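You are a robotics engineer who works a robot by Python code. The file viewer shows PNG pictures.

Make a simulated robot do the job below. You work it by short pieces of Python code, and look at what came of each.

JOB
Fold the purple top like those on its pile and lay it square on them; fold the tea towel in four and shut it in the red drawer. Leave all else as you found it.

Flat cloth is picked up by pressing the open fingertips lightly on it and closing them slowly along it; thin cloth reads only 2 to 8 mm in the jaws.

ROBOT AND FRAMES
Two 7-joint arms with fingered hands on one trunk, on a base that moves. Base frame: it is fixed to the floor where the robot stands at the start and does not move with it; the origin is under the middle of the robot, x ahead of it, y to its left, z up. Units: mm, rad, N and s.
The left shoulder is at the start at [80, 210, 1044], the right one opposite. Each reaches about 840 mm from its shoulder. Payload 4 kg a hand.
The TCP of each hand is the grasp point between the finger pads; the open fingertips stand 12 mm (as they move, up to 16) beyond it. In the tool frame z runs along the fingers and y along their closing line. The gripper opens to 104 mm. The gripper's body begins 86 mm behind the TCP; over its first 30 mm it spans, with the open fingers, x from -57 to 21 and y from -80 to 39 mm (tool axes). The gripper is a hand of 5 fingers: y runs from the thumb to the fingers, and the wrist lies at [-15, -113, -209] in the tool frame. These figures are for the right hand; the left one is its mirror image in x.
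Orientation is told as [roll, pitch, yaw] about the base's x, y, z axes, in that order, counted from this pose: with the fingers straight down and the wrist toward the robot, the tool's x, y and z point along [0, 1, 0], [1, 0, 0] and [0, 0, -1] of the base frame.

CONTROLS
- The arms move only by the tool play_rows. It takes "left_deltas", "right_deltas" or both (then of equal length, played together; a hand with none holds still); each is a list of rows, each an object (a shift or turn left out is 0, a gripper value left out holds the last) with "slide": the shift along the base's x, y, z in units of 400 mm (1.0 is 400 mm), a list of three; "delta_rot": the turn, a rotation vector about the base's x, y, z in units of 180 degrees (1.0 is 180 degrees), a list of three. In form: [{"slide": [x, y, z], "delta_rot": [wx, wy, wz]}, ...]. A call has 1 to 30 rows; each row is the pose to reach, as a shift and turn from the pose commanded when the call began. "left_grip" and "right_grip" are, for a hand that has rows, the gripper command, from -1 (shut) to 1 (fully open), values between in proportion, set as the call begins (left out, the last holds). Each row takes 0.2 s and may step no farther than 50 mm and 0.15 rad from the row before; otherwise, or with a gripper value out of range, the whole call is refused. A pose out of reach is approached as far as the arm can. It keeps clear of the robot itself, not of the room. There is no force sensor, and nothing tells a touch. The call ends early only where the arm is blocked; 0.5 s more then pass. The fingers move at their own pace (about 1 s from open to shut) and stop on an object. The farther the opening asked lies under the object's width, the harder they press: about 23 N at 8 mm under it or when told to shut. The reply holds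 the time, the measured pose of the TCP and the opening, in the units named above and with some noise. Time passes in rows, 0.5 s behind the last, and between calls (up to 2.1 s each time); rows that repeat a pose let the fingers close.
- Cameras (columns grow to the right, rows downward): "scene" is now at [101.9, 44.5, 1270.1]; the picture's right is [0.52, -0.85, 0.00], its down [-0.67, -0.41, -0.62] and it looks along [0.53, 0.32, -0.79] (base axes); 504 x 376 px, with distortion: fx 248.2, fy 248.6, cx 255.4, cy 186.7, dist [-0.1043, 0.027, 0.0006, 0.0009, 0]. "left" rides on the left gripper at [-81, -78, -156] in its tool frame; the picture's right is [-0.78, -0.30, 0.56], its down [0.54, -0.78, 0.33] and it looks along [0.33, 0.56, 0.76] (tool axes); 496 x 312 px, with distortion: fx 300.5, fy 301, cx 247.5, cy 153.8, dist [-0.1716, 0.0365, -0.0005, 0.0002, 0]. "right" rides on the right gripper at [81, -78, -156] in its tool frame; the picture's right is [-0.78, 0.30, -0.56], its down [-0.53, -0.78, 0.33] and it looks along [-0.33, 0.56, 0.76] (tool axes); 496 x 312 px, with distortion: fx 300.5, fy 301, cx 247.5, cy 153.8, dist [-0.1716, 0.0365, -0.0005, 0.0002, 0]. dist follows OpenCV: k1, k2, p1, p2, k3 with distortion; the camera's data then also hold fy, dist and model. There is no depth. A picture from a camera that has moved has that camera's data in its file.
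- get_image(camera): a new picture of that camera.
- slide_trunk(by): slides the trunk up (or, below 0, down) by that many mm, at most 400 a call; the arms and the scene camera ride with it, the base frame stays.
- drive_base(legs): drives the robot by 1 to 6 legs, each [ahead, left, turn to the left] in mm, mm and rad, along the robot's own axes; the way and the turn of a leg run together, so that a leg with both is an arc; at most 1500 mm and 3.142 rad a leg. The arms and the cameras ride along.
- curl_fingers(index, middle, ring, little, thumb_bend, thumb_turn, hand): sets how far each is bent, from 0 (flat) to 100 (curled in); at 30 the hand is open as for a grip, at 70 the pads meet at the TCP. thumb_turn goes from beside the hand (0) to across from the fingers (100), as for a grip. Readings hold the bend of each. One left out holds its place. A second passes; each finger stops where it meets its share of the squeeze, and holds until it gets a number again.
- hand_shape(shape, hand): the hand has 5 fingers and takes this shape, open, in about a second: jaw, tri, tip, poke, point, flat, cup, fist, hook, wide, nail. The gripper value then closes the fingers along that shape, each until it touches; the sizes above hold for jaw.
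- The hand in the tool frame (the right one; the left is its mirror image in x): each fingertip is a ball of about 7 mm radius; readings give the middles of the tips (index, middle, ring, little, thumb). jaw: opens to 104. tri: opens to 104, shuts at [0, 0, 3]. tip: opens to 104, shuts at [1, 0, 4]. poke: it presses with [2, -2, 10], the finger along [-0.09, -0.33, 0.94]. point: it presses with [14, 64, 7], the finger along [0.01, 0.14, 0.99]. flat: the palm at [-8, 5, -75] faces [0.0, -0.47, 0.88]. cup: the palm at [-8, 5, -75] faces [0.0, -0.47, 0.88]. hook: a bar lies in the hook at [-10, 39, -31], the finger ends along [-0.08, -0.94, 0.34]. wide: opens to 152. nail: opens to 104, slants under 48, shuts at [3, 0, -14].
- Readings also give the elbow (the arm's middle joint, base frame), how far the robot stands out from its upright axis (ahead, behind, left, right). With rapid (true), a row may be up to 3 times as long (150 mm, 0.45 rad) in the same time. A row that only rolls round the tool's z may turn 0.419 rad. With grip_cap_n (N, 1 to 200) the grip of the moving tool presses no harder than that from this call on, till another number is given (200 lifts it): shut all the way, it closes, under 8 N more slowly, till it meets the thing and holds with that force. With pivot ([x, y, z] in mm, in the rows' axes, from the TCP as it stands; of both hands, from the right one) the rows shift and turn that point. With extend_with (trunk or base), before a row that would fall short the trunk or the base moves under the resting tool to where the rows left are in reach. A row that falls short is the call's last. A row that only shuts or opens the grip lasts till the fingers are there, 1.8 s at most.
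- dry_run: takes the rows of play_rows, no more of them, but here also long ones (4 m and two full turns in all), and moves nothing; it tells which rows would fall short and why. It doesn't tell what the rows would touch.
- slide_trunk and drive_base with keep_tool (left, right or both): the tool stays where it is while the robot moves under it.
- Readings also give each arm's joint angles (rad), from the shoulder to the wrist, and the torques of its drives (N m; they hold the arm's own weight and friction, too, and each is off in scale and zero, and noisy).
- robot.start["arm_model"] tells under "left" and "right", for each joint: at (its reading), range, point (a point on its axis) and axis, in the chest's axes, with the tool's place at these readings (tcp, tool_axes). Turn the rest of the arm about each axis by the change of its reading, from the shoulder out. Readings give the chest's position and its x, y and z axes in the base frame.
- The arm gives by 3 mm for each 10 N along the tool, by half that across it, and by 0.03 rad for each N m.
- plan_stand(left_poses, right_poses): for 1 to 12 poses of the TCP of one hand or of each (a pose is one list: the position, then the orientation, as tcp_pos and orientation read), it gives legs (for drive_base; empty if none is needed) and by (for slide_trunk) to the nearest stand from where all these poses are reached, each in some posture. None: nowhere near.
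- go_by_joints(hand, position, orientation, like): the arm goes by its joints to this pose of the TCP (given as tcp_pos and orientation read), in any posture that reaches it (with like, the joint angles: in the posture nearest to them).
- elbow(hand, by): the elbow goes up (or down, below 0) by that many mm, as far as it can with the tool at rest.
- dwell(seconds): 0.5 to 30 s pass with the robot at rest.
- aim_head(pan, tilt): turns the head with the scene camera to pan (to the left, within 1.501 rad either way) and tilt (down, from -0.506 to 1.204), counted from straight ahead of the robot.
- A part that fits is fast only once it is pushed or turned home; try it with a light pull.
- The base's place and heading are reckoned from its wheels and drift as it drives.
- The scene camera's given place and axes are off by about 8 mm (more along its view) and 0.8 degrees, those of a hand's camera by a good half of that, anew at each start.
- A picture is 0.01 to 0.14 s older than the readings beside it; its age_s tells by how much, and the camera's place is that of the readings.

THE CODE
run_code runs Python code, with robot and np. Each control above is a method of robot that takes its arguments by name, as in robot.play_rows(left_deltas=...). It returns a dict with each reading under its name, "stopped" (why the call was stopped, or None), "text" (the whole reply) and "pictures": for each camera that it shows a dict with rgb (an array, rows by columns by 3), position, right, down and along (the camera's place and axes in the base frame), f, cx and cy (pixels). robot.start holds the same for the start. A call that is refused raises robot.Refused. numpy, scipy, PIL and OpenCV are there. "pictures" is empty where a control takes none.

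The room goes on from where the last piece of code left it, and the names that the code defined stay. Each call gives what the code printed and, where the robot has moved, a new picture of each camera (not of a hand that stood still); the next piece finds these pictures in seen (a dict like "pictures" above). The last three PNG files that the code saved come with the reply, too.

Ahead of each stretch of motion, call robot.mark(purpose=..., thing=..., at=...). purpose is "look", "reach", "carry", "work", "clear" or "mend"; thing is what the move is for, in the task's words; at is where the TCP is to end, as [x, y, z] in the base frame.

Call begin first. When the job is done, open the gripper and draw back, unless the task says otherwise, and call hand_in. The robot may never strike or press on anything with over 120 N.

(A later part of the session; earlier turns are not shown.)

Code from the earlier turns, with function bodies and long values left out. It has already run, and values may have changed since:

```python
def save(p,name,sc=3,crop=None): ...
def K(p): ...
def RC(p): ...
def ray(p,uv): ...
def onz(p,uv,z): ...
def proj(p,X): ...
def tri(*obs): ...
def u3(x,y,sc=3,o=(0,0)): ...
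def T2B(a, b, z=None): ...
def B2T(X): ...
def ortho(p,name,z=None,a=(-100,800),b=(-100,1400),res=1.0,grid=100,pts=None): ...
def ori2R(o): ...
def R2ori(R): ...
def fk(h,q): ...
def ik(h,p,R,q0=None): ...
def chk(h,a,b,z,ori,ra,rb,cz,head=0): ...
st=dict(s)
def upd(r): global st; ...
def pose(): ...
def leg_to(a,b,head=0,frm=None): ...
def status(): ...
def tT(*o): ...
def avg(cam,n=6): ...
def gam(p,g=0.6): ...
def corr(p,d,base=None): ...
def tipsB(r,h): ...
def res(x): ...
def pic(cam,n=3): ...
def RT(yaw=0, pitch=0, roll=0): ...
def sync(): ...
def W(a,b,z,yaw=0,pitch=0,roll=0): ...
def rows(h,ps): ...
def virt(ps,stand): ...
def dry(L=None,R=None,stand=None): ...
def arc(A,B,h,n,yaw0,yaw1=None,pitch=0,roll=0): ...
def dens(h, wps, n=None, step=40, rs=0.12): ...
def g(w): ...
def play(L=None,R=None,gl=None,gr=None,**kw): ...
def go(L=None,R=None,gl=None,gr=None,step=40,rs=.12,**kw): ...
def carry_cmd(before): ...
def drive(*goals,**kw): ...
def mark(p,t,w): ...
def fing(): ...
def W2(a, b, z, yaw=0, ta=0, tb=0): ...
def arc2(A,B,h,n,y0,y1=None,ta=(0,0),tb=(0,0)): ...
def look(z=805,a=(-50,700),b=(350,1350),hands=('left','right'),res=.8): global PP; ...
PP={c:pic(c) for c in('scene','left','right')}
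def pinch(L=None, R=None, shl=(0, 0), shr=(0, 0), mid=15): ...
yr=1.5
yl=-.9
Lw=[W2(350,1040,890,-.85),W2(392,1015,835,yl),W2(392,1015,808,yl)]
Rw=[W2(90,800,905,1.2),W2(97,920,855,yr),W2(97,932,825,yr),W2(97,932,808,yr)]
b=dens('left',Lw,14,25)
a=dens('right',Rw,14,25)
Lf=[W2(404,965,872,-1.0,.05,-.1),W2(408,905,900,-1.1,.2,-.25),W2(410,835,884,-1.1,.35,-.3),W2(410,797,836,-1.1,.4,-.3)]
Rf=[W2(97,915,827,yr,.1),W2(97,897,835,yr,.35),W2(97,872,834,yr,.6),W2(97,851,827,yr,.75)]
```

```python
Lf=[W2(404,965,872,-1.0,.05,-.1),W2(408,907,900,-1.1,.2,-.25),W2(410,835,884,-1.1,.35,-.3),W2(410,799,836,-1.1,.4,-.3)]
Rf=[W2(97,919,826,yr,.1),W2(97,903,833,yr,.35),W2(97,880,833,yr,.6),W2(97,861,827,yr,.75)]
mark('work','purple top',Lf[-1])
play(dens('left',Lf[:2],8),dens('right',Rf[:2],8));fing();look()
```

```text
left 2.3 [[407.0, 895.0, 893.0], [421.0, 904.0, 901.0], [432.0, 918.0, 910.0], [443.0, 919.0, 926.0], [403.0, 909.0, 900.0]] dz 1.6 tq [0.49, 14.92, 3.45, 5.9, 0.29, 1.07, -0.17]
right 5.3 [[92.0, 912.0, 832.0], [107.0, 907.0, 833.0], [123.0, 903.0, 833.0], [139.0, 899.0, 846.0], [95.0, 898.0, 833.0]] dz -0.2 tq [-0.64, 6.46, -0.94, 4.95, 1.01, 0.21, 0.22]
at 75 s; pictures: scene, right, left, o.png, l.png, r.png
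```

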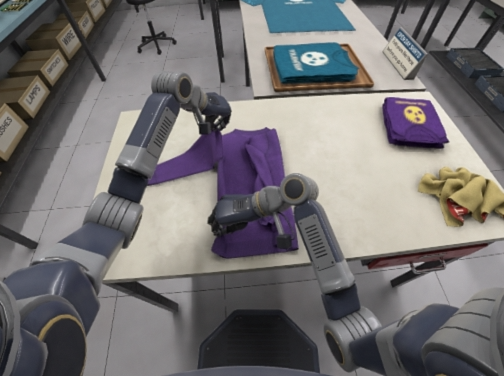

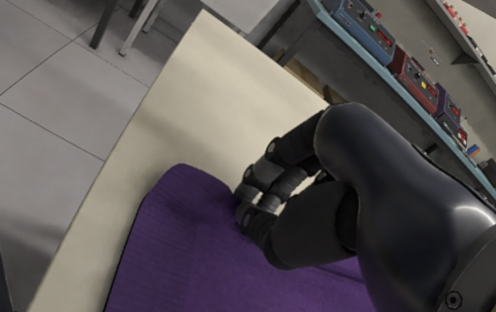

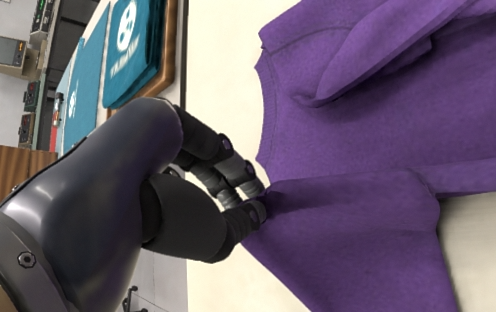

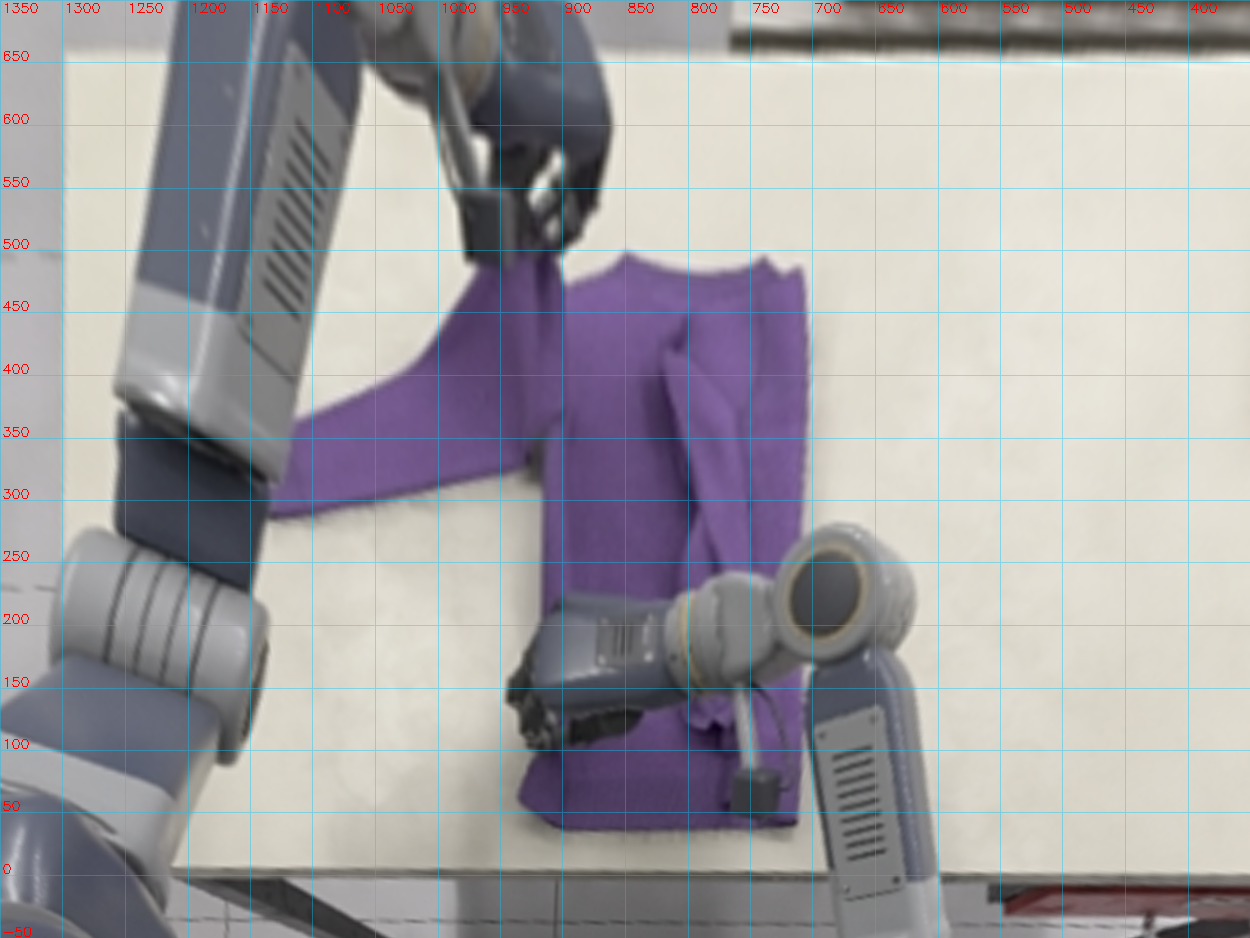

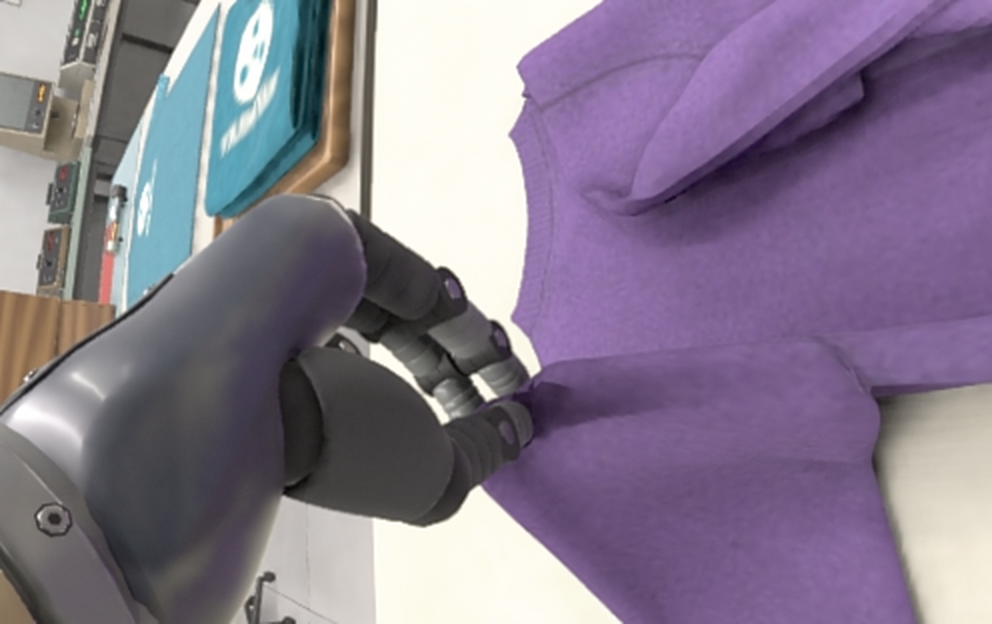

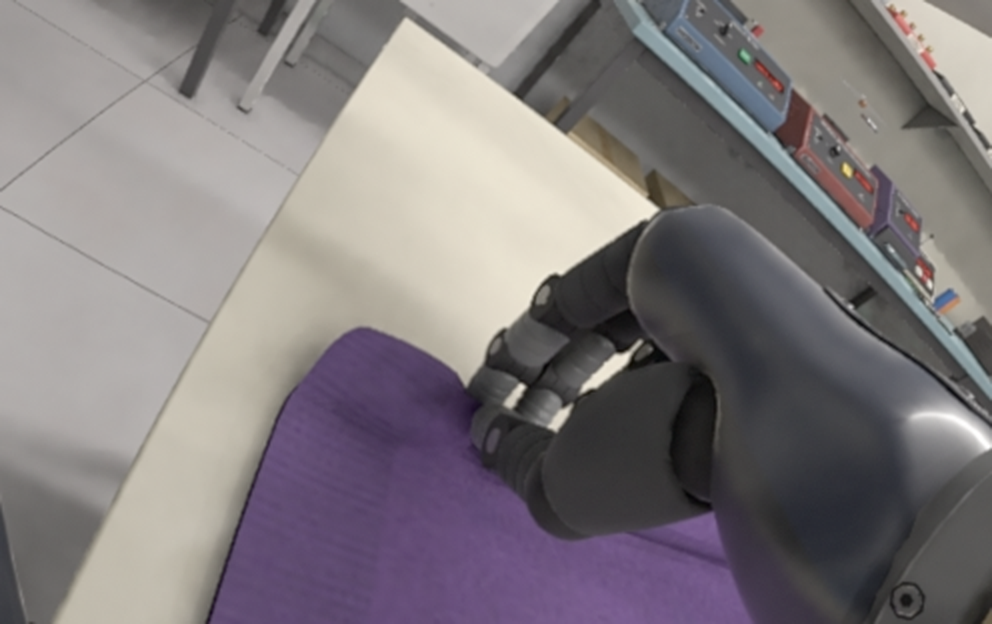

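```python
Rf2=[W2(97,880,836,yr,.62),W2(97,856,829,yr,.8)]
play(dens('left',Lf[2:],8),dens('right',Rf2,8));fing();look()
```

```text
left 1.9 [[410.0, 789.0, 828.0], [424.0, 797.0, 838.0], [434.0, 809.0, 850.0], [444.0, 807.0, 867.0], [406.0, 801.0, 837.0]] dz 2.0 tq [0.14, 16.1, 2.57, 5.76, -0.2, 0.97, -0.1]
right 1.6 [[93.0, 863.0, 832.0], [109.0, 860.0, 829.0], [125.0, 854.0, 829.0], [139.0, 847.0, 838.0], [97.0, 854.0, 829.0]] dz -1.0 tq [-0.61, 5.57, -1.2, 4.66, 1.27, -0.31, 0.19]
at 79 s; pictures: scene, right, left, o.png, l.png, r.png
```

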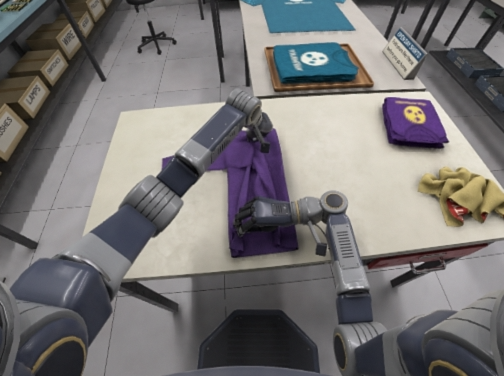

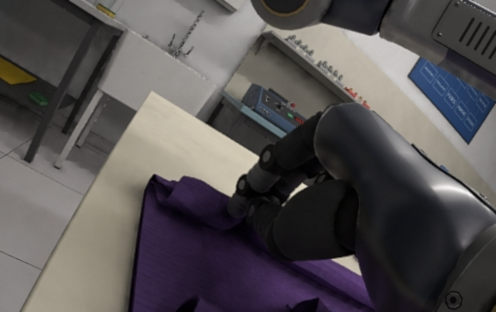

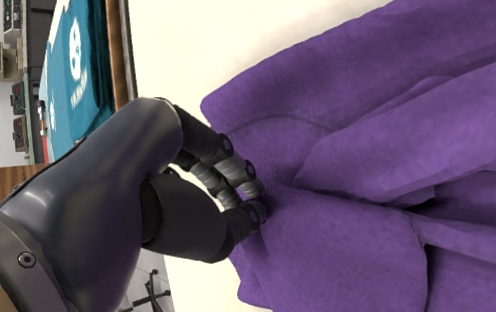

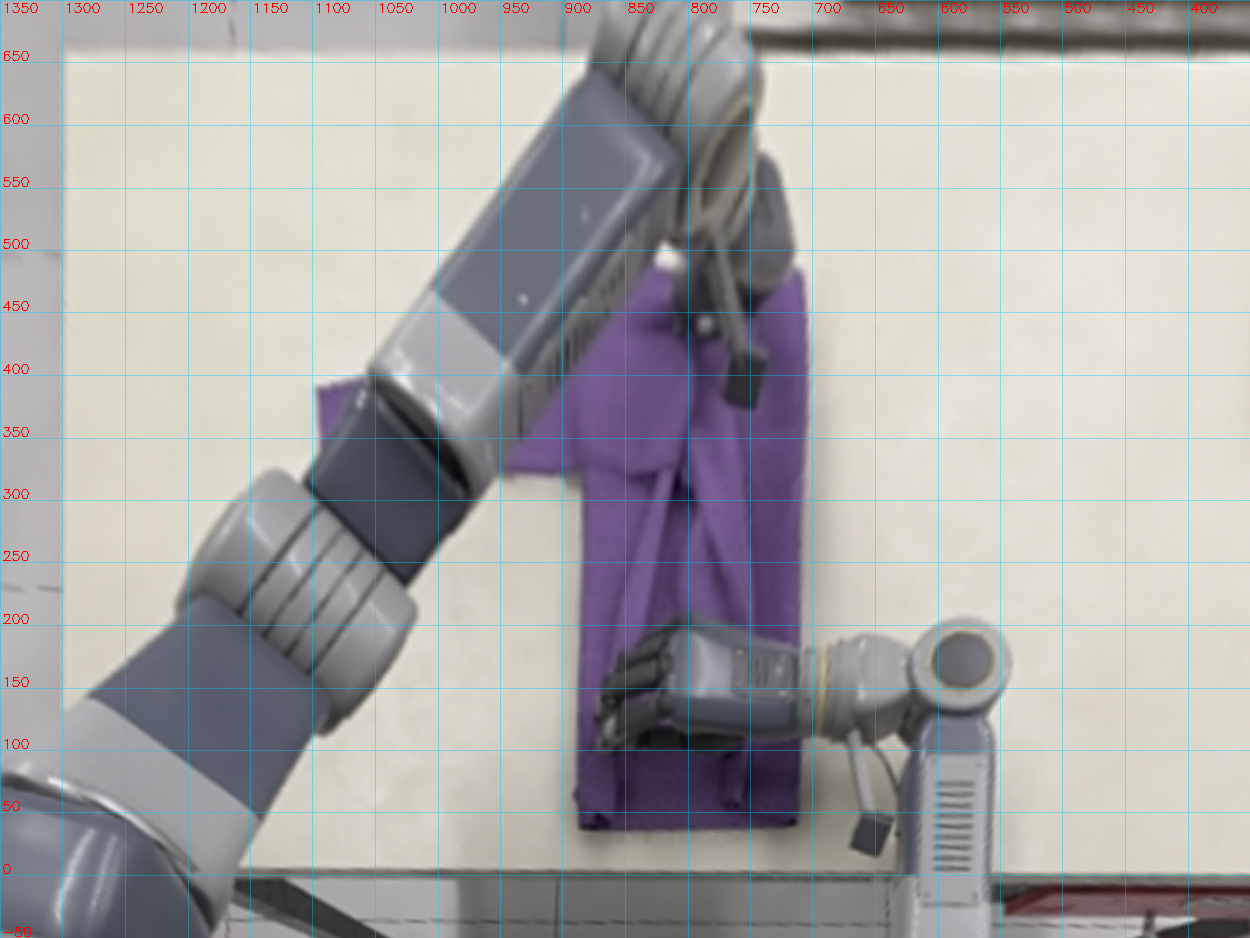

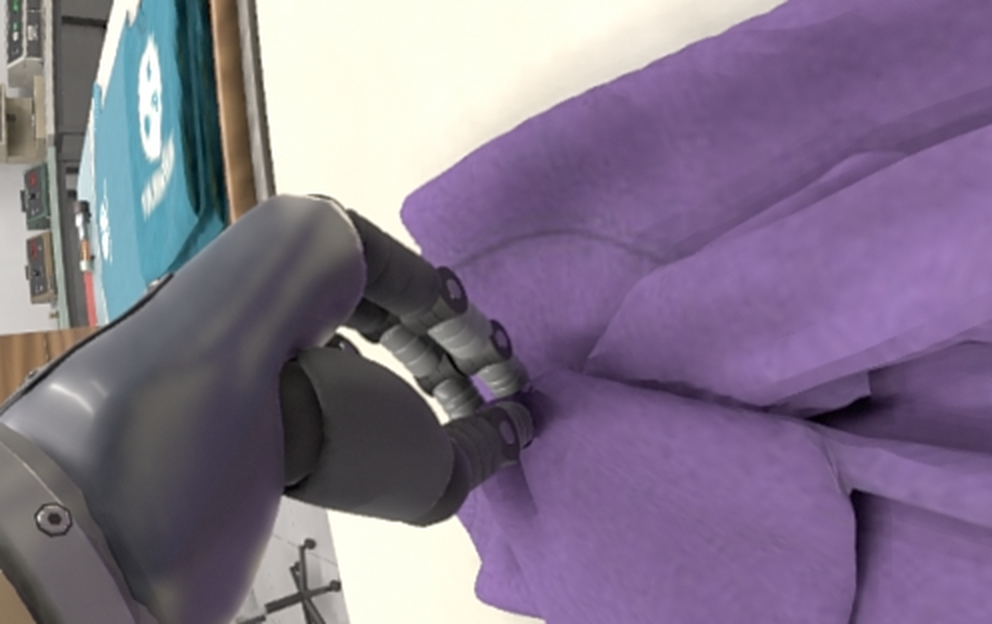

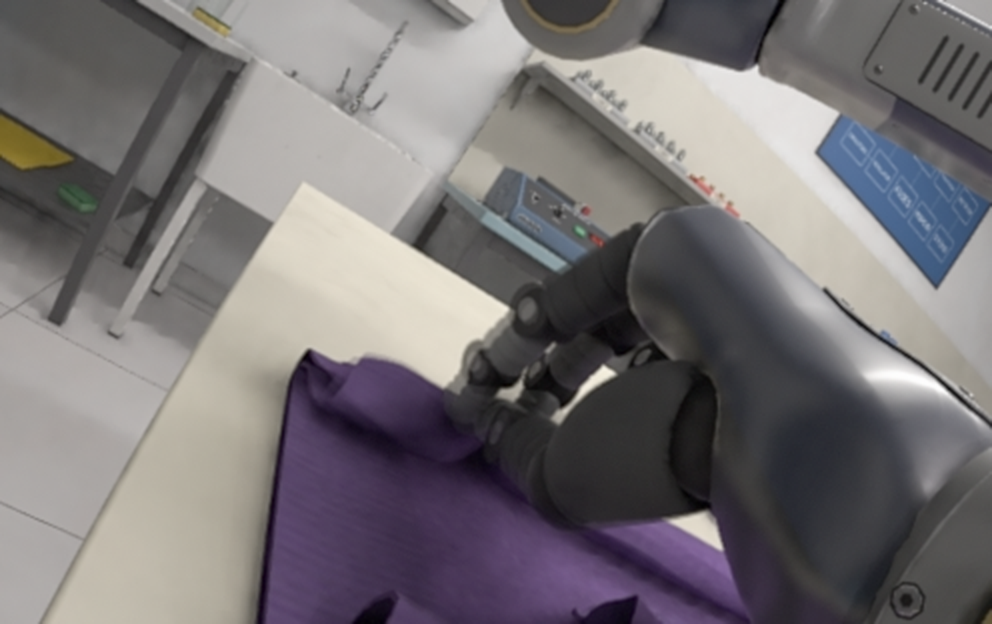

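```python
mark('work','purple top',W2(410,826,836))
play(dens('left',[W2(410,826,838,-1.1,.4,-.3)],4),dens('right',[W2(97,876,829,yr,.85)],4));fing();look()
```

```text
left 1.9 [[411.0, 818.0, 828.0], [424.0, 825.0, 838.0], [435.0, 838.0, 850.0], [444.0, 836.0, 867.0], [406.0, 830.0, 837.0]] dz 0.1 tq [-0.26, 15.54, 2.99, 5.16, -0.1, 0.72, -0.13]
right 0.0 [[88.0, 874.0, 828.0], [107.0, 883.0, 833.0], [124.0, 873.0, 829.0], [139.0, 865.0, 837.0], [97.0, 875.0, 836.0]] dz 0.4 tq [0.02, 5.94, -0.87, 5.12, 1.3, -0.02, 0.09]
at 80 s; pictures: scene, right, left, o.png, l.png, r.png
```

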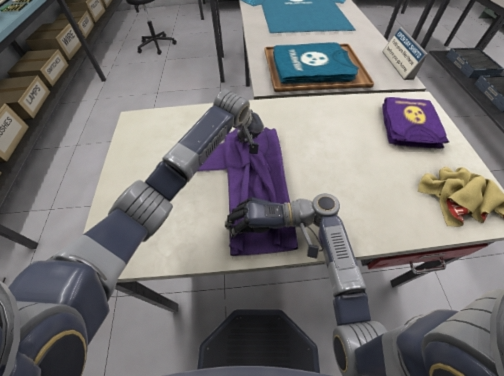

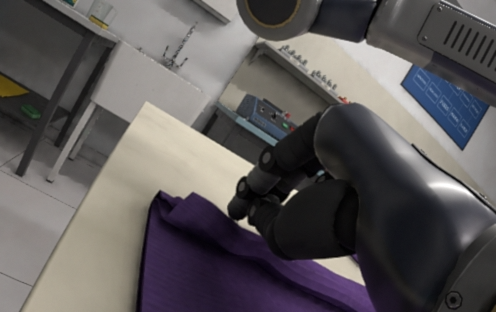

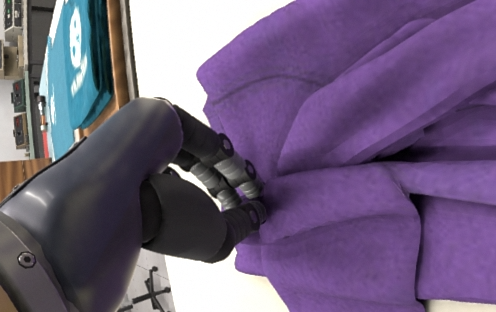

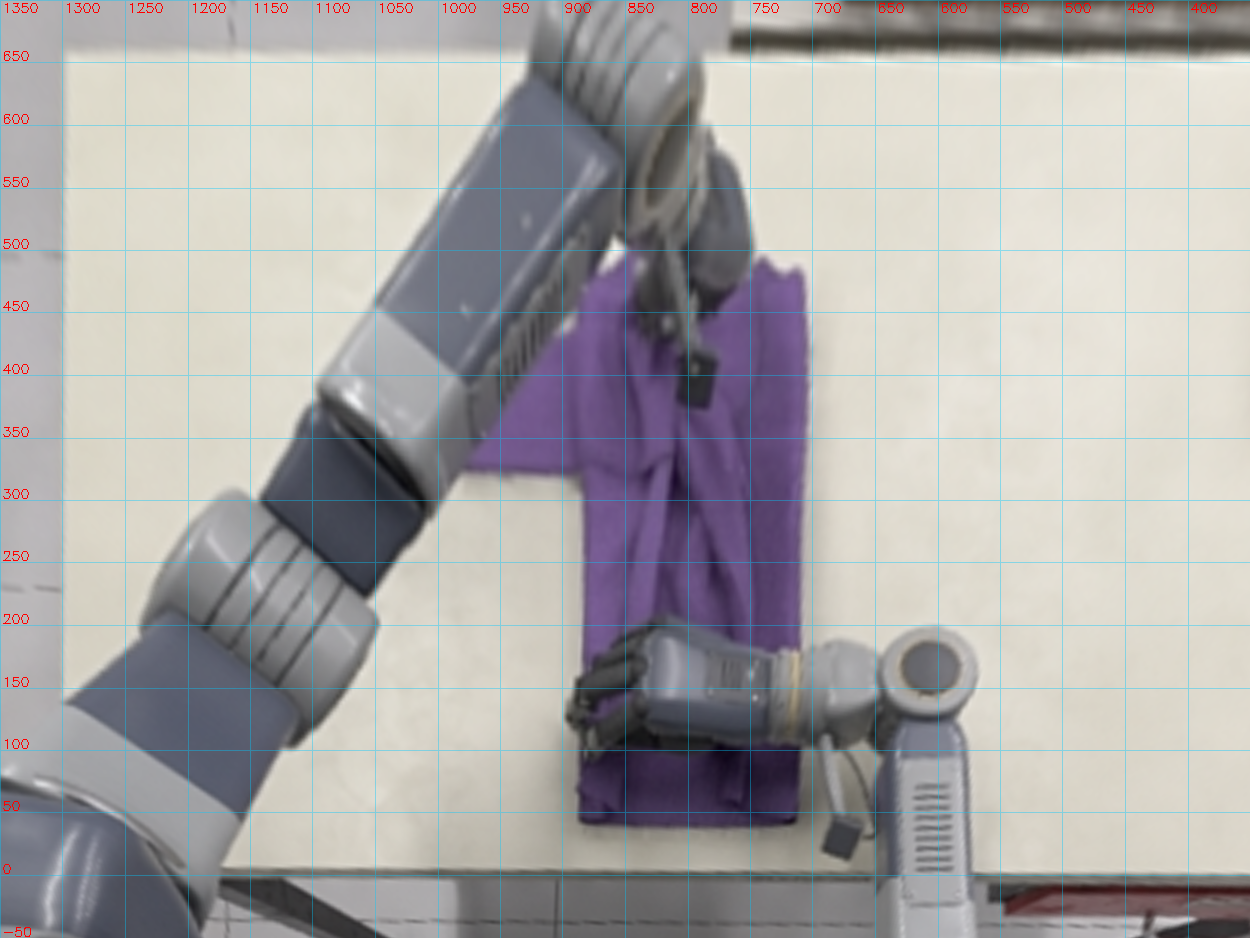

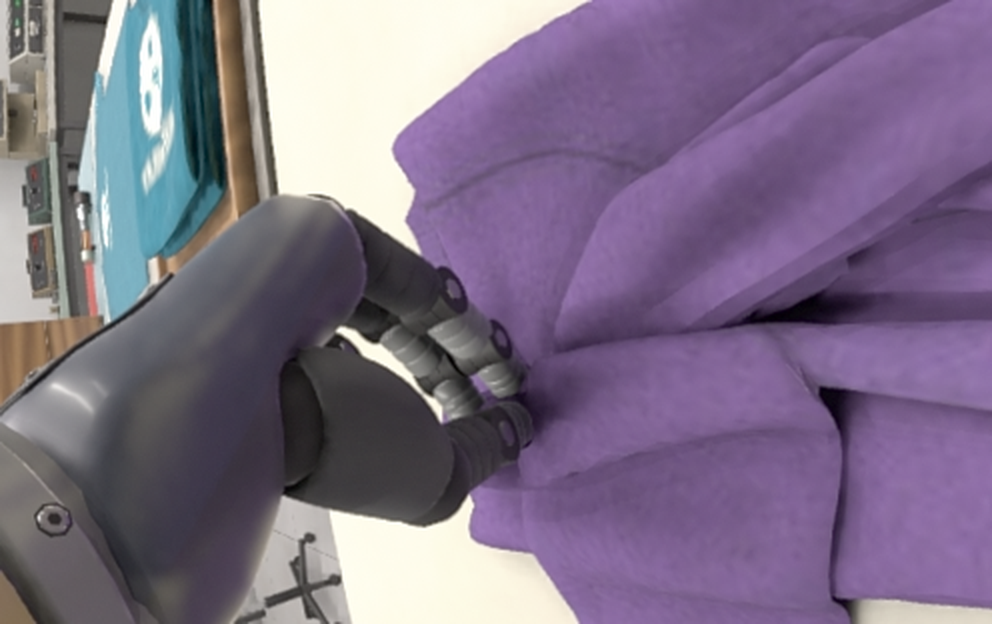

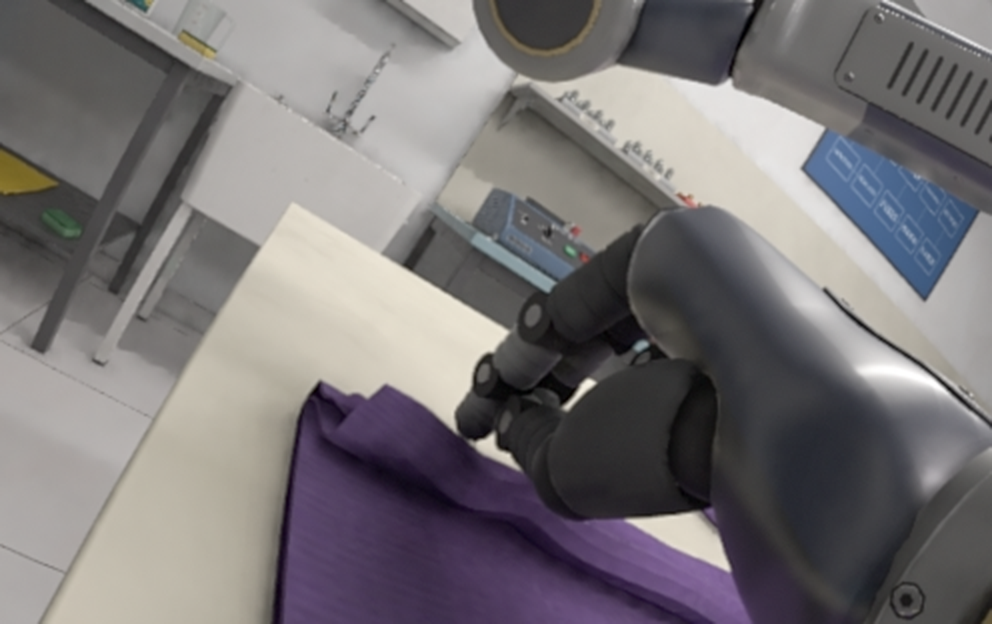

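```python
mark('clear','purple top',W2(340,1140,890))
play(dens('left',[W2(410,803,838,-1.1,.4,-.3)],3),dens('right',[W2(97,866,850,yr,.7)],3))
play(gl=26)
Lw=[W2(408,803,875,-1.1,.35,-.3),W2(390,900,925,-1.2,.2,-.2),W2(345,1090,900,-1.45,0,0),W2(345,1120,870,-1.5)]
Rw=[W2(100,800,890,1.3,.4),W2(120,620,925,.6,0)]
go(Lw,Rw,gl=31,gr=31,step=32)
fing();look()
ortho(gam(PP['left'],.7),'o2.png',z=802,a=(200,550),b=(800,1200),grid=50,res=.5);
```

```text
left 32.3 [[340.0, 1098.0, 868.0], [358.0, 1099.0, 870.0], [373.0, 1100.0, 872.0], [389.0, 1099.0, 885.0], [343.0, 1144.0, 870.0]] dz 2.9 tq [0.33, 15.73, 2.06, 5.4, 0.82, -0.16, -0.08]
right 31.1 [[136.0, 637.0, 923.0], [145.0, 622.0, 922.0], [155.0, 609.0, 926.0], [165.0, 598.0, 939.0], [102.0, 606.0, 924.0]] dz 1.5 tq [0.1, 6.04, -1.46, 3.41, 0.5, 0.6, 0.14]
at 85 s; pictures: scene, right, left, l.png, r.png, o2.png
```

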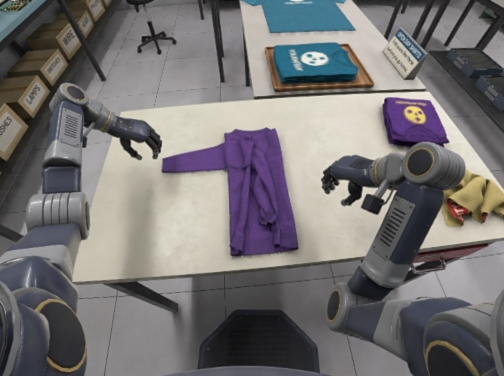

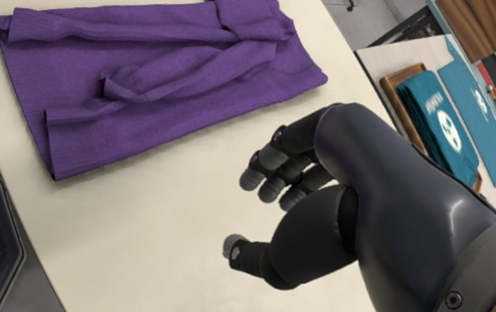

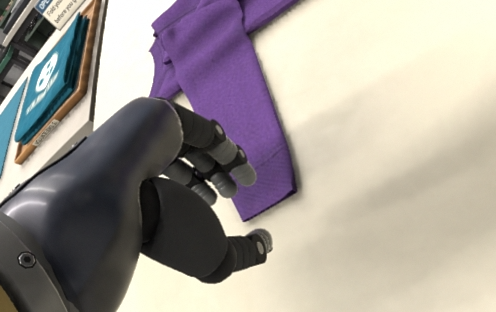

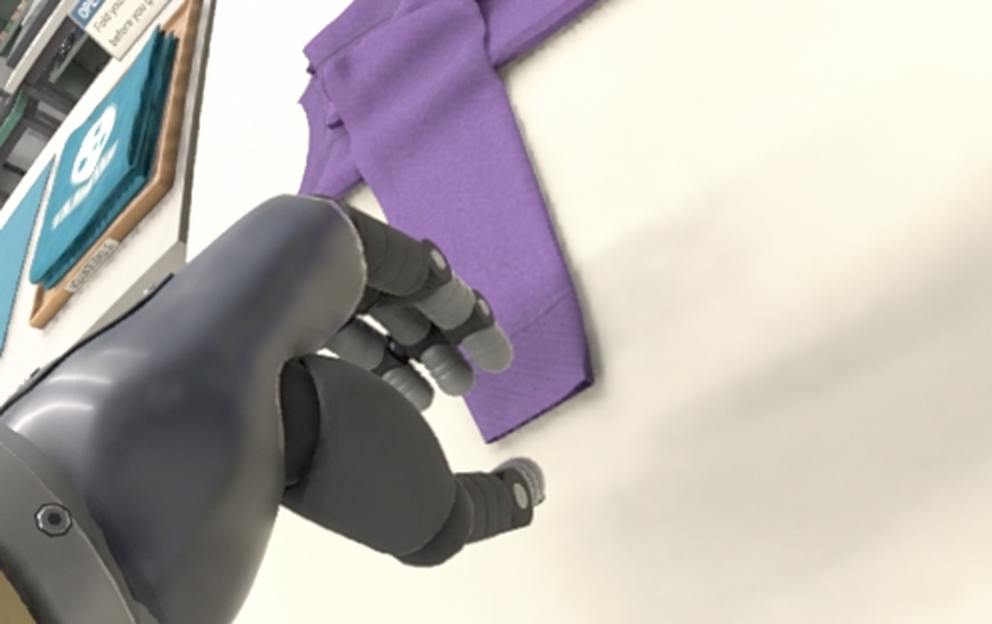

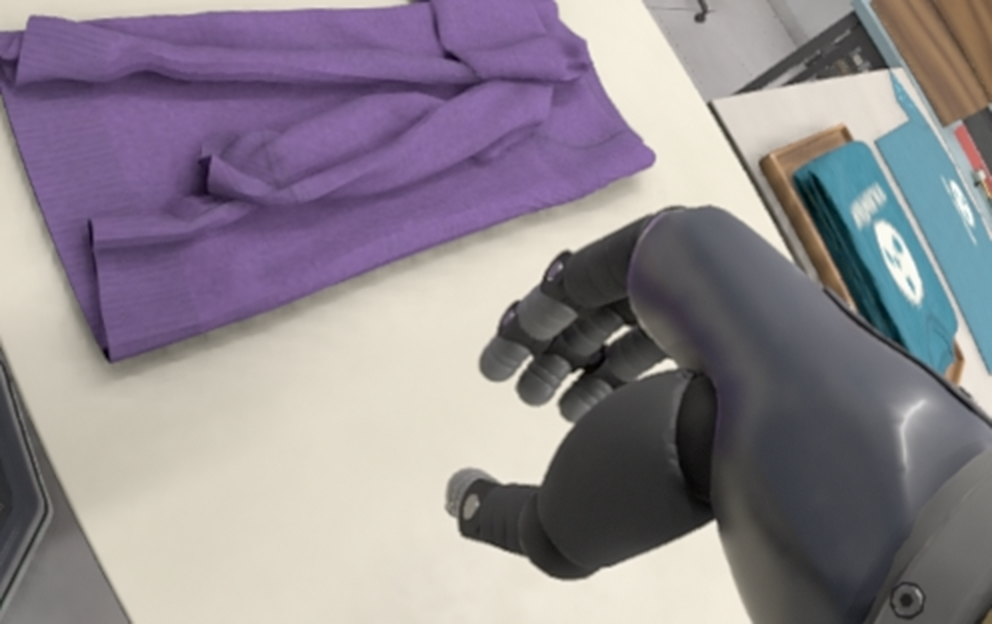

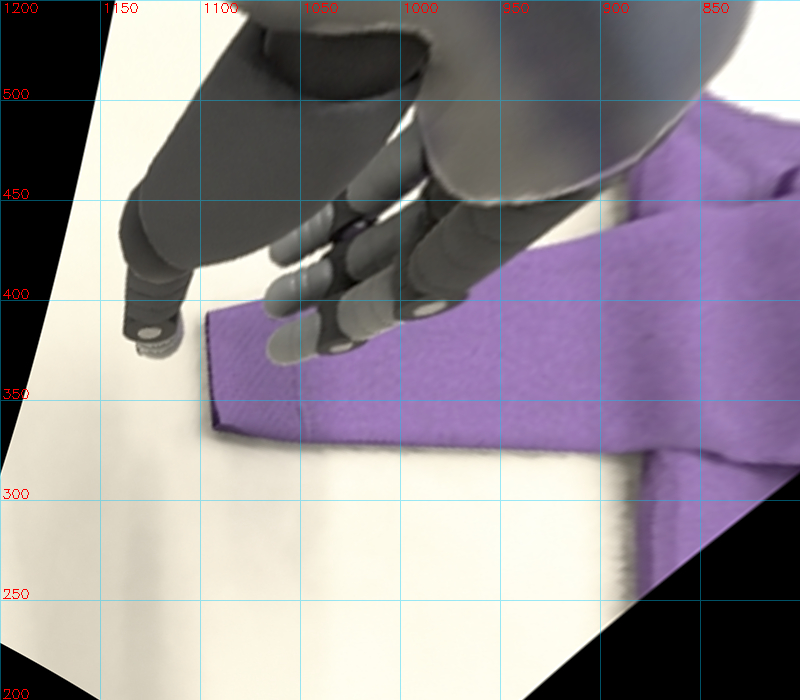

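```python
Lw=[W2(360,1090,835,-1.5),W2(360,1081,820,-1.5),W2(360,1081,808,-1.5)]
mark('reach','purple top',Lw[-1])
go(Lw,None,step=20)
pinch(L=True);fing()
assert st['left_width']>1.5
Lw=[W2(358,1070,860,-1.45),W2(352,990,965,-1.2),W2(315,860,1005,-.8),W2(230,815,940,-.4),W2(165,815,865,-.15),W2(128,822,838,-.05)]
b=dens('left',Lw,step=28);t=dry(b,None);print(t[:200]);assert t.startswith('every')
mark('work','purple top',Lw[-1])
play(b,None);fing();look()
```

```text
left 8.7 [[356.0, 1072.0, 811.0], [373.0, 1076.0, 812.0], [389.0, 1077.0, 812.0], [404.0, 1075.0, 826.0], [360.0, 1082.0, 815.0]] dz 5.1 tq [-0.49, 12.64, 1.04, 3.3, 0.2, 0.09, -0.22]
right 31.1 [[134.0, 637.0, 923.0], [144.0, 622.0, 923.0], [153.0, 609.0, 927.0], [163.0, 598.0, 939.0], [100.0, 606.0, 924.0]] dz 2.1 tq [-0.48, 6.22, -1.33, 2.75, 0.46, 0.74, 0.17]
every row is in reach
left fingertips at the last pose, as now bent (base frame): [[451.0, 892.0, 836.0], [444.0, 908.0, 837.0], [441.0, 924.0, 838.0], [440.0, 940.0, 851.0], [439.0, 895.0, 841.0]]
left 0.0 [[126.0, 818.0, 837.0], [133.0, 835.0, 838.0], [129.0, 849.0, 840.0], [132.0, 865.0, 852.0], [140.0, 826.0, 844.0]] dz 1.7 tq [-0.41, 5.87, 1.29, 5.44, -0.47, 0.48, -0.12]
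right 31.1 [[134.0, 636.0, 923.0], [144.0, 622.0, 923.0], [154.0, 609.0, 927.0], [163.0, 598.0, 939.0], [100.0, 606.0, 924.0]] dz 1.9 tq [-0.32, 6.82, -1.18, 2.74, 0.36, 0.8, 0.09]
at 93 s; pictures: scene, left, o.png, l.png, r.png
```

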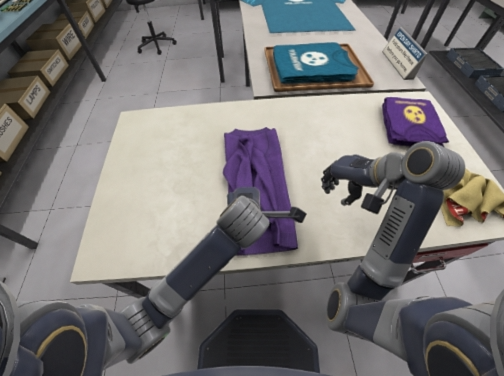

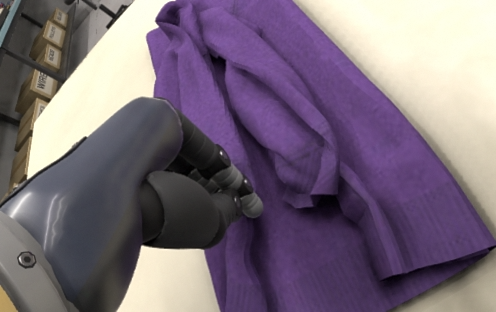

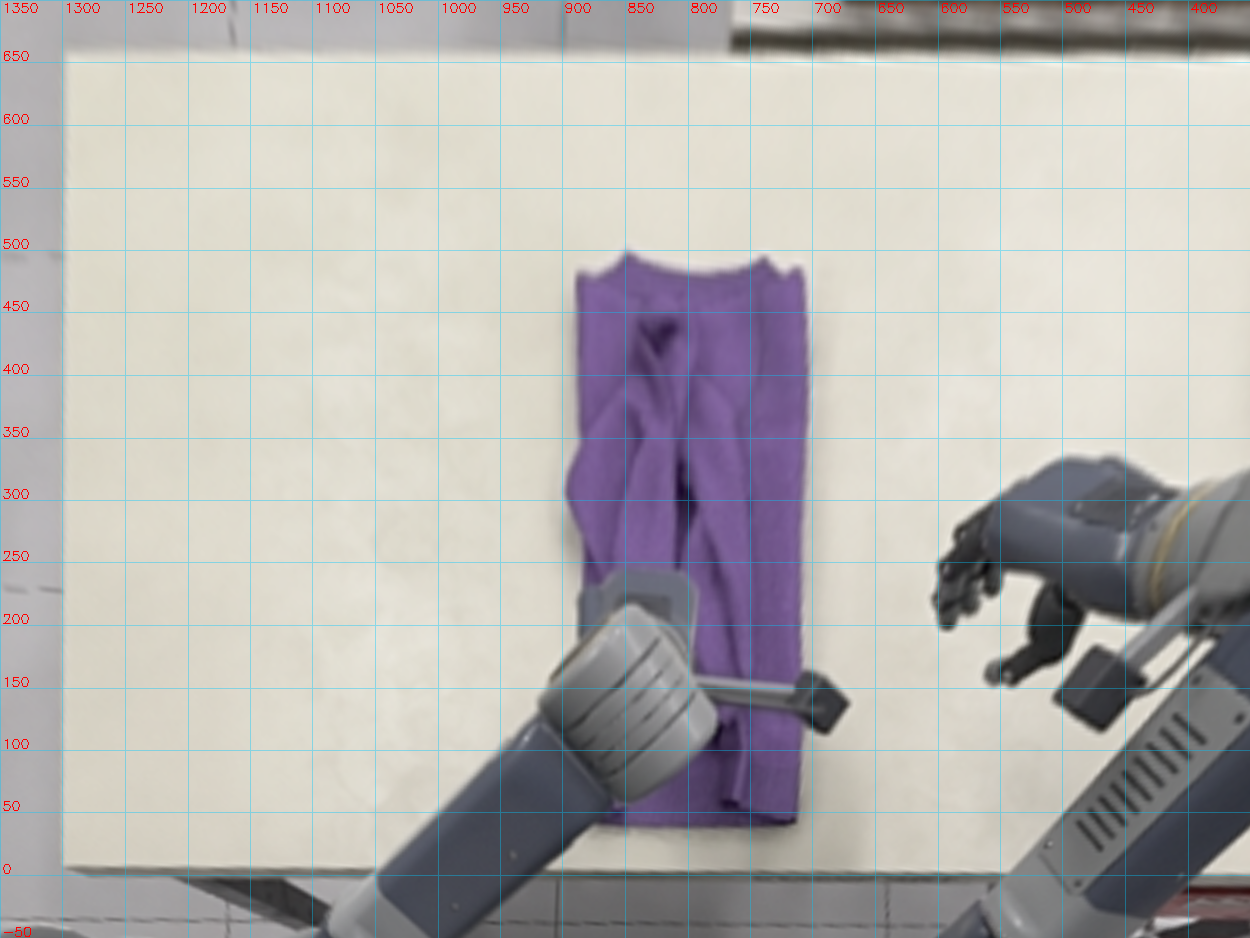

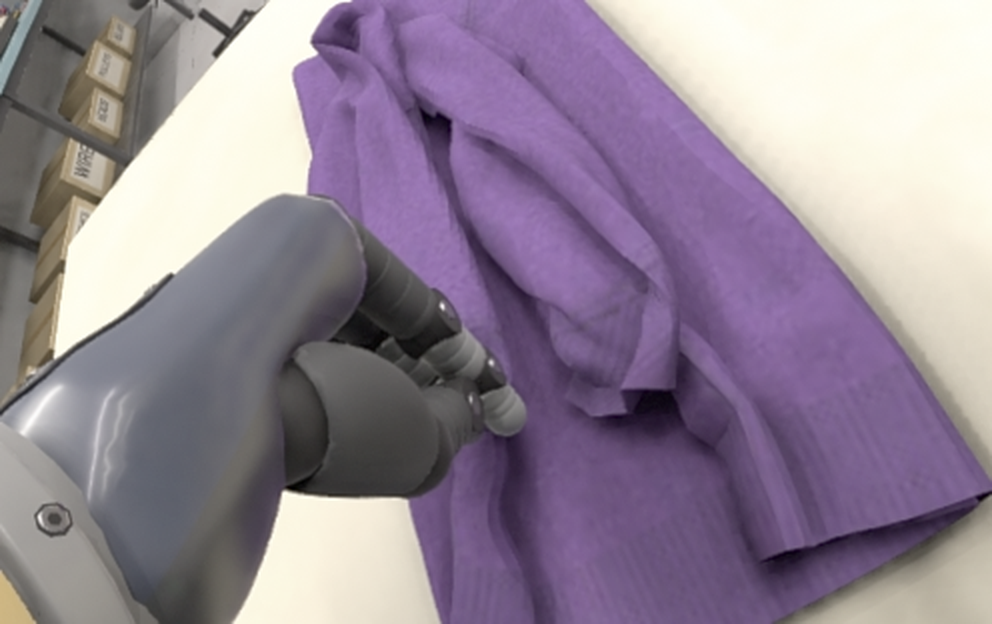

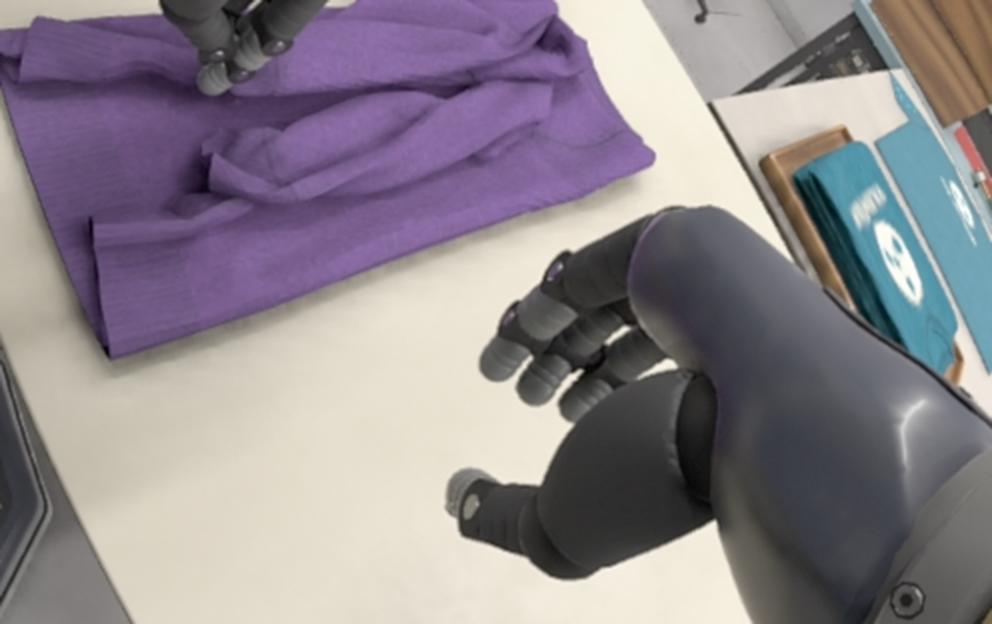

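```python
Lw=[W2(115,826,870,-.3),W2(92,803,862,-1.2),W2(88,798,840,-1.55),W2(88,798,816,-1.55)]
b=dens('left',Lw,step=22);t=dry(b+[W2(20,798,816,-1.55)],None);print(t[:200]);assert t.startswith('every')
mark('reach','purple top',Lw[-1])
play(b[:3],None,gl=20)
play(b[3:],None,gl=104);fing();look(hands=('left',))
```

```text
every row is in reach
left fingertips at the last pose, as now bent (base frame): [[339.0, 842.0, 816.0], [357.0, 842.0, 814.0], [369.0, 850.0, 817.0], [385.0, 853.0, 829.0], [351.0, 832.0, 822.0]]
left 95.1 [[83.0, 739.0, 815.0], [99.0, 739.0, 814.0], [117.0, 739.0, 818.0], [132.0, 742.0, 837.0], [87.0, 858.0, 817.0]] dz 1.9 tq [-0.01, 5.4, 1.37, 5.71, 0.55, 0.54, -0.03]
right 31.1 [[134.0, 636.0, 923.0], [144.0, 622.0, 923.0], [154.0, 609.0, 927.0], [163.0, 598.0, 939.0], [100.0, 606.0, 924.0]] dz 1.9 tq [-0.15, 6.49, -1.0, 3.07, 0.44, 0.73, 0.07]
at 97 s; pictures: scene, left, o.png, l.png
```

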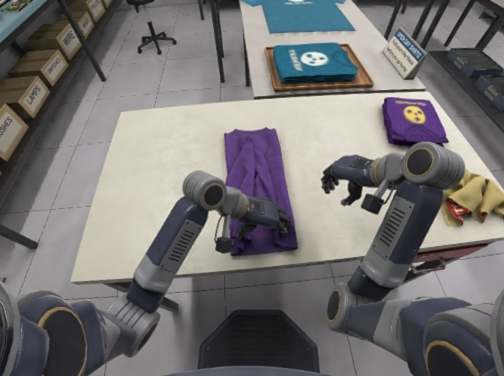

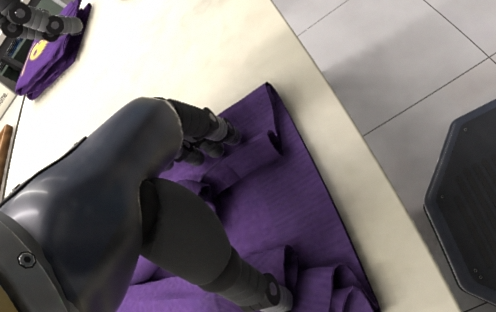

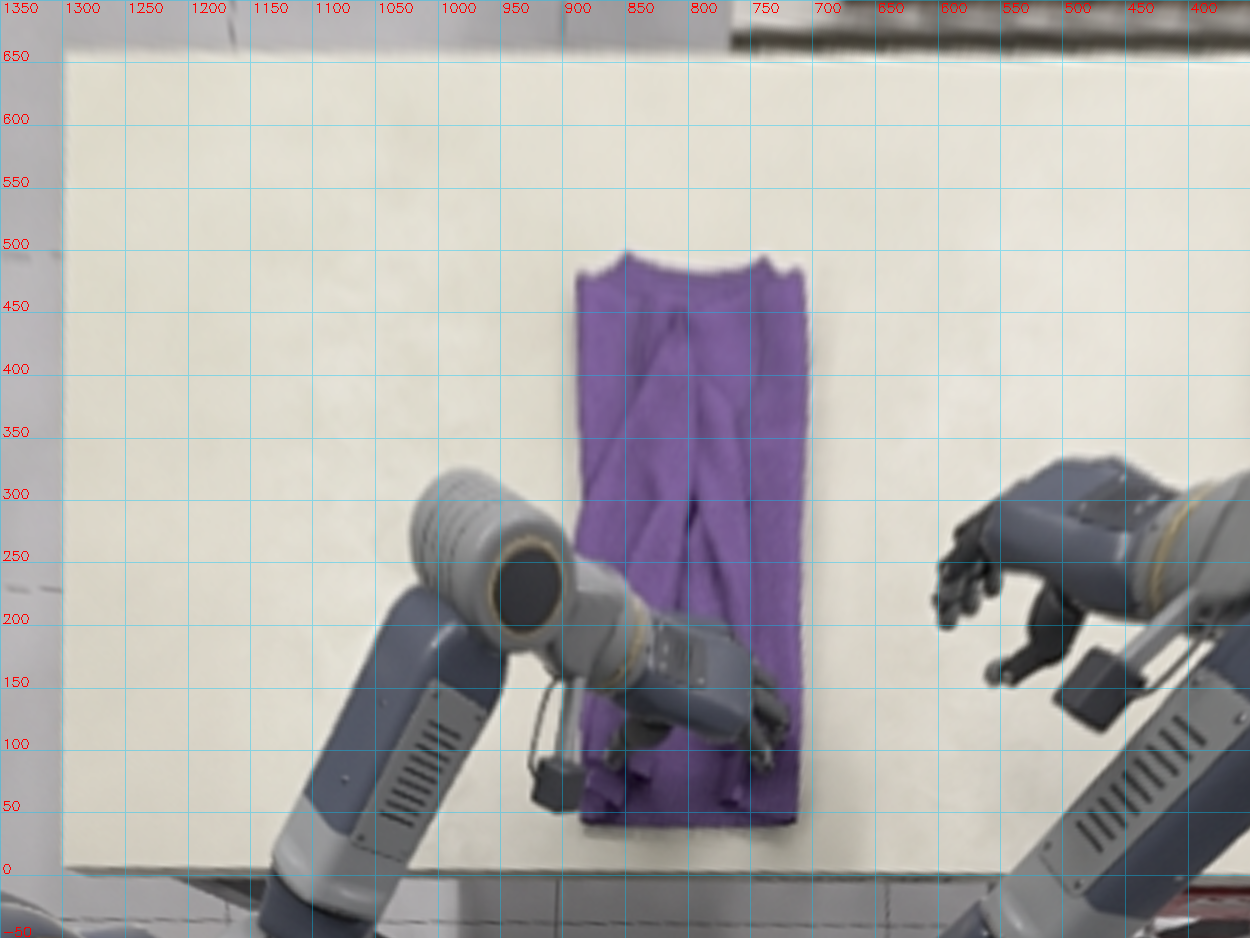

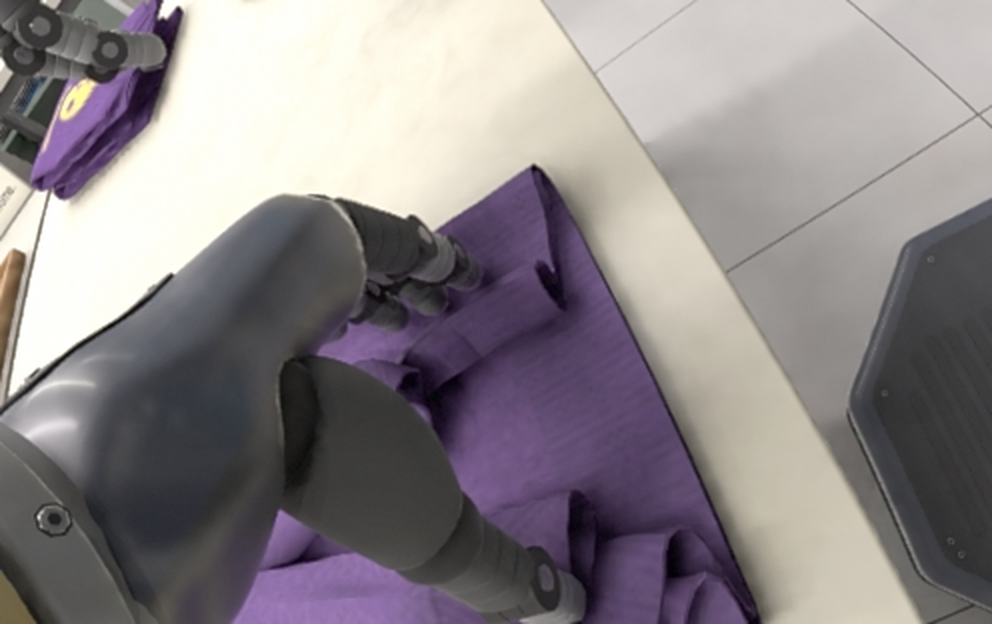

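```python
mark('work','purple top',W2(20,798,812))
play([W2(88,798,812,-1.55)]+[W2(88-68*t,798,812,-1.55) for t in (.08,.22,.4,.6,.78,.92,1)],None);fing()
mark('reach','purple top',W2(400,870,860))
go([W2(20,798,850,-1.55),W2(60,880,900,-1.2),W2(200,960,920,-.7)],[W2(200,630,920,.7)],step=35)
play(gl=40,gr=40)
look(a=(-100,650))
```

```text
left 93.4 [[15.0, 738.0, 812.0], [31.0, 738.0, 810.0], [49.0, 738.0, 815.0], [64.0, 741.0, 834.0], [18.0, 854.0, 812.0]] dz 2.6 tq [-0.71, 0.53, -0.12, 3.77, 0.38, -0.18, 0.0]
right 31.1 [[134.0, 636.0, 923.0], [144.0, 622.0, 923.0], [154.0, 609.0, 927.0], [163.0, 598.0, 939.0], [100.0, 606.0, 924.0]] dz 1.8 tq [-0.44, 6.49, -1.32, 3.26, 0.43, 0.72, 0.14]
at 105 s; pictures: scene, right, left, o.png, l.png, r.png
```

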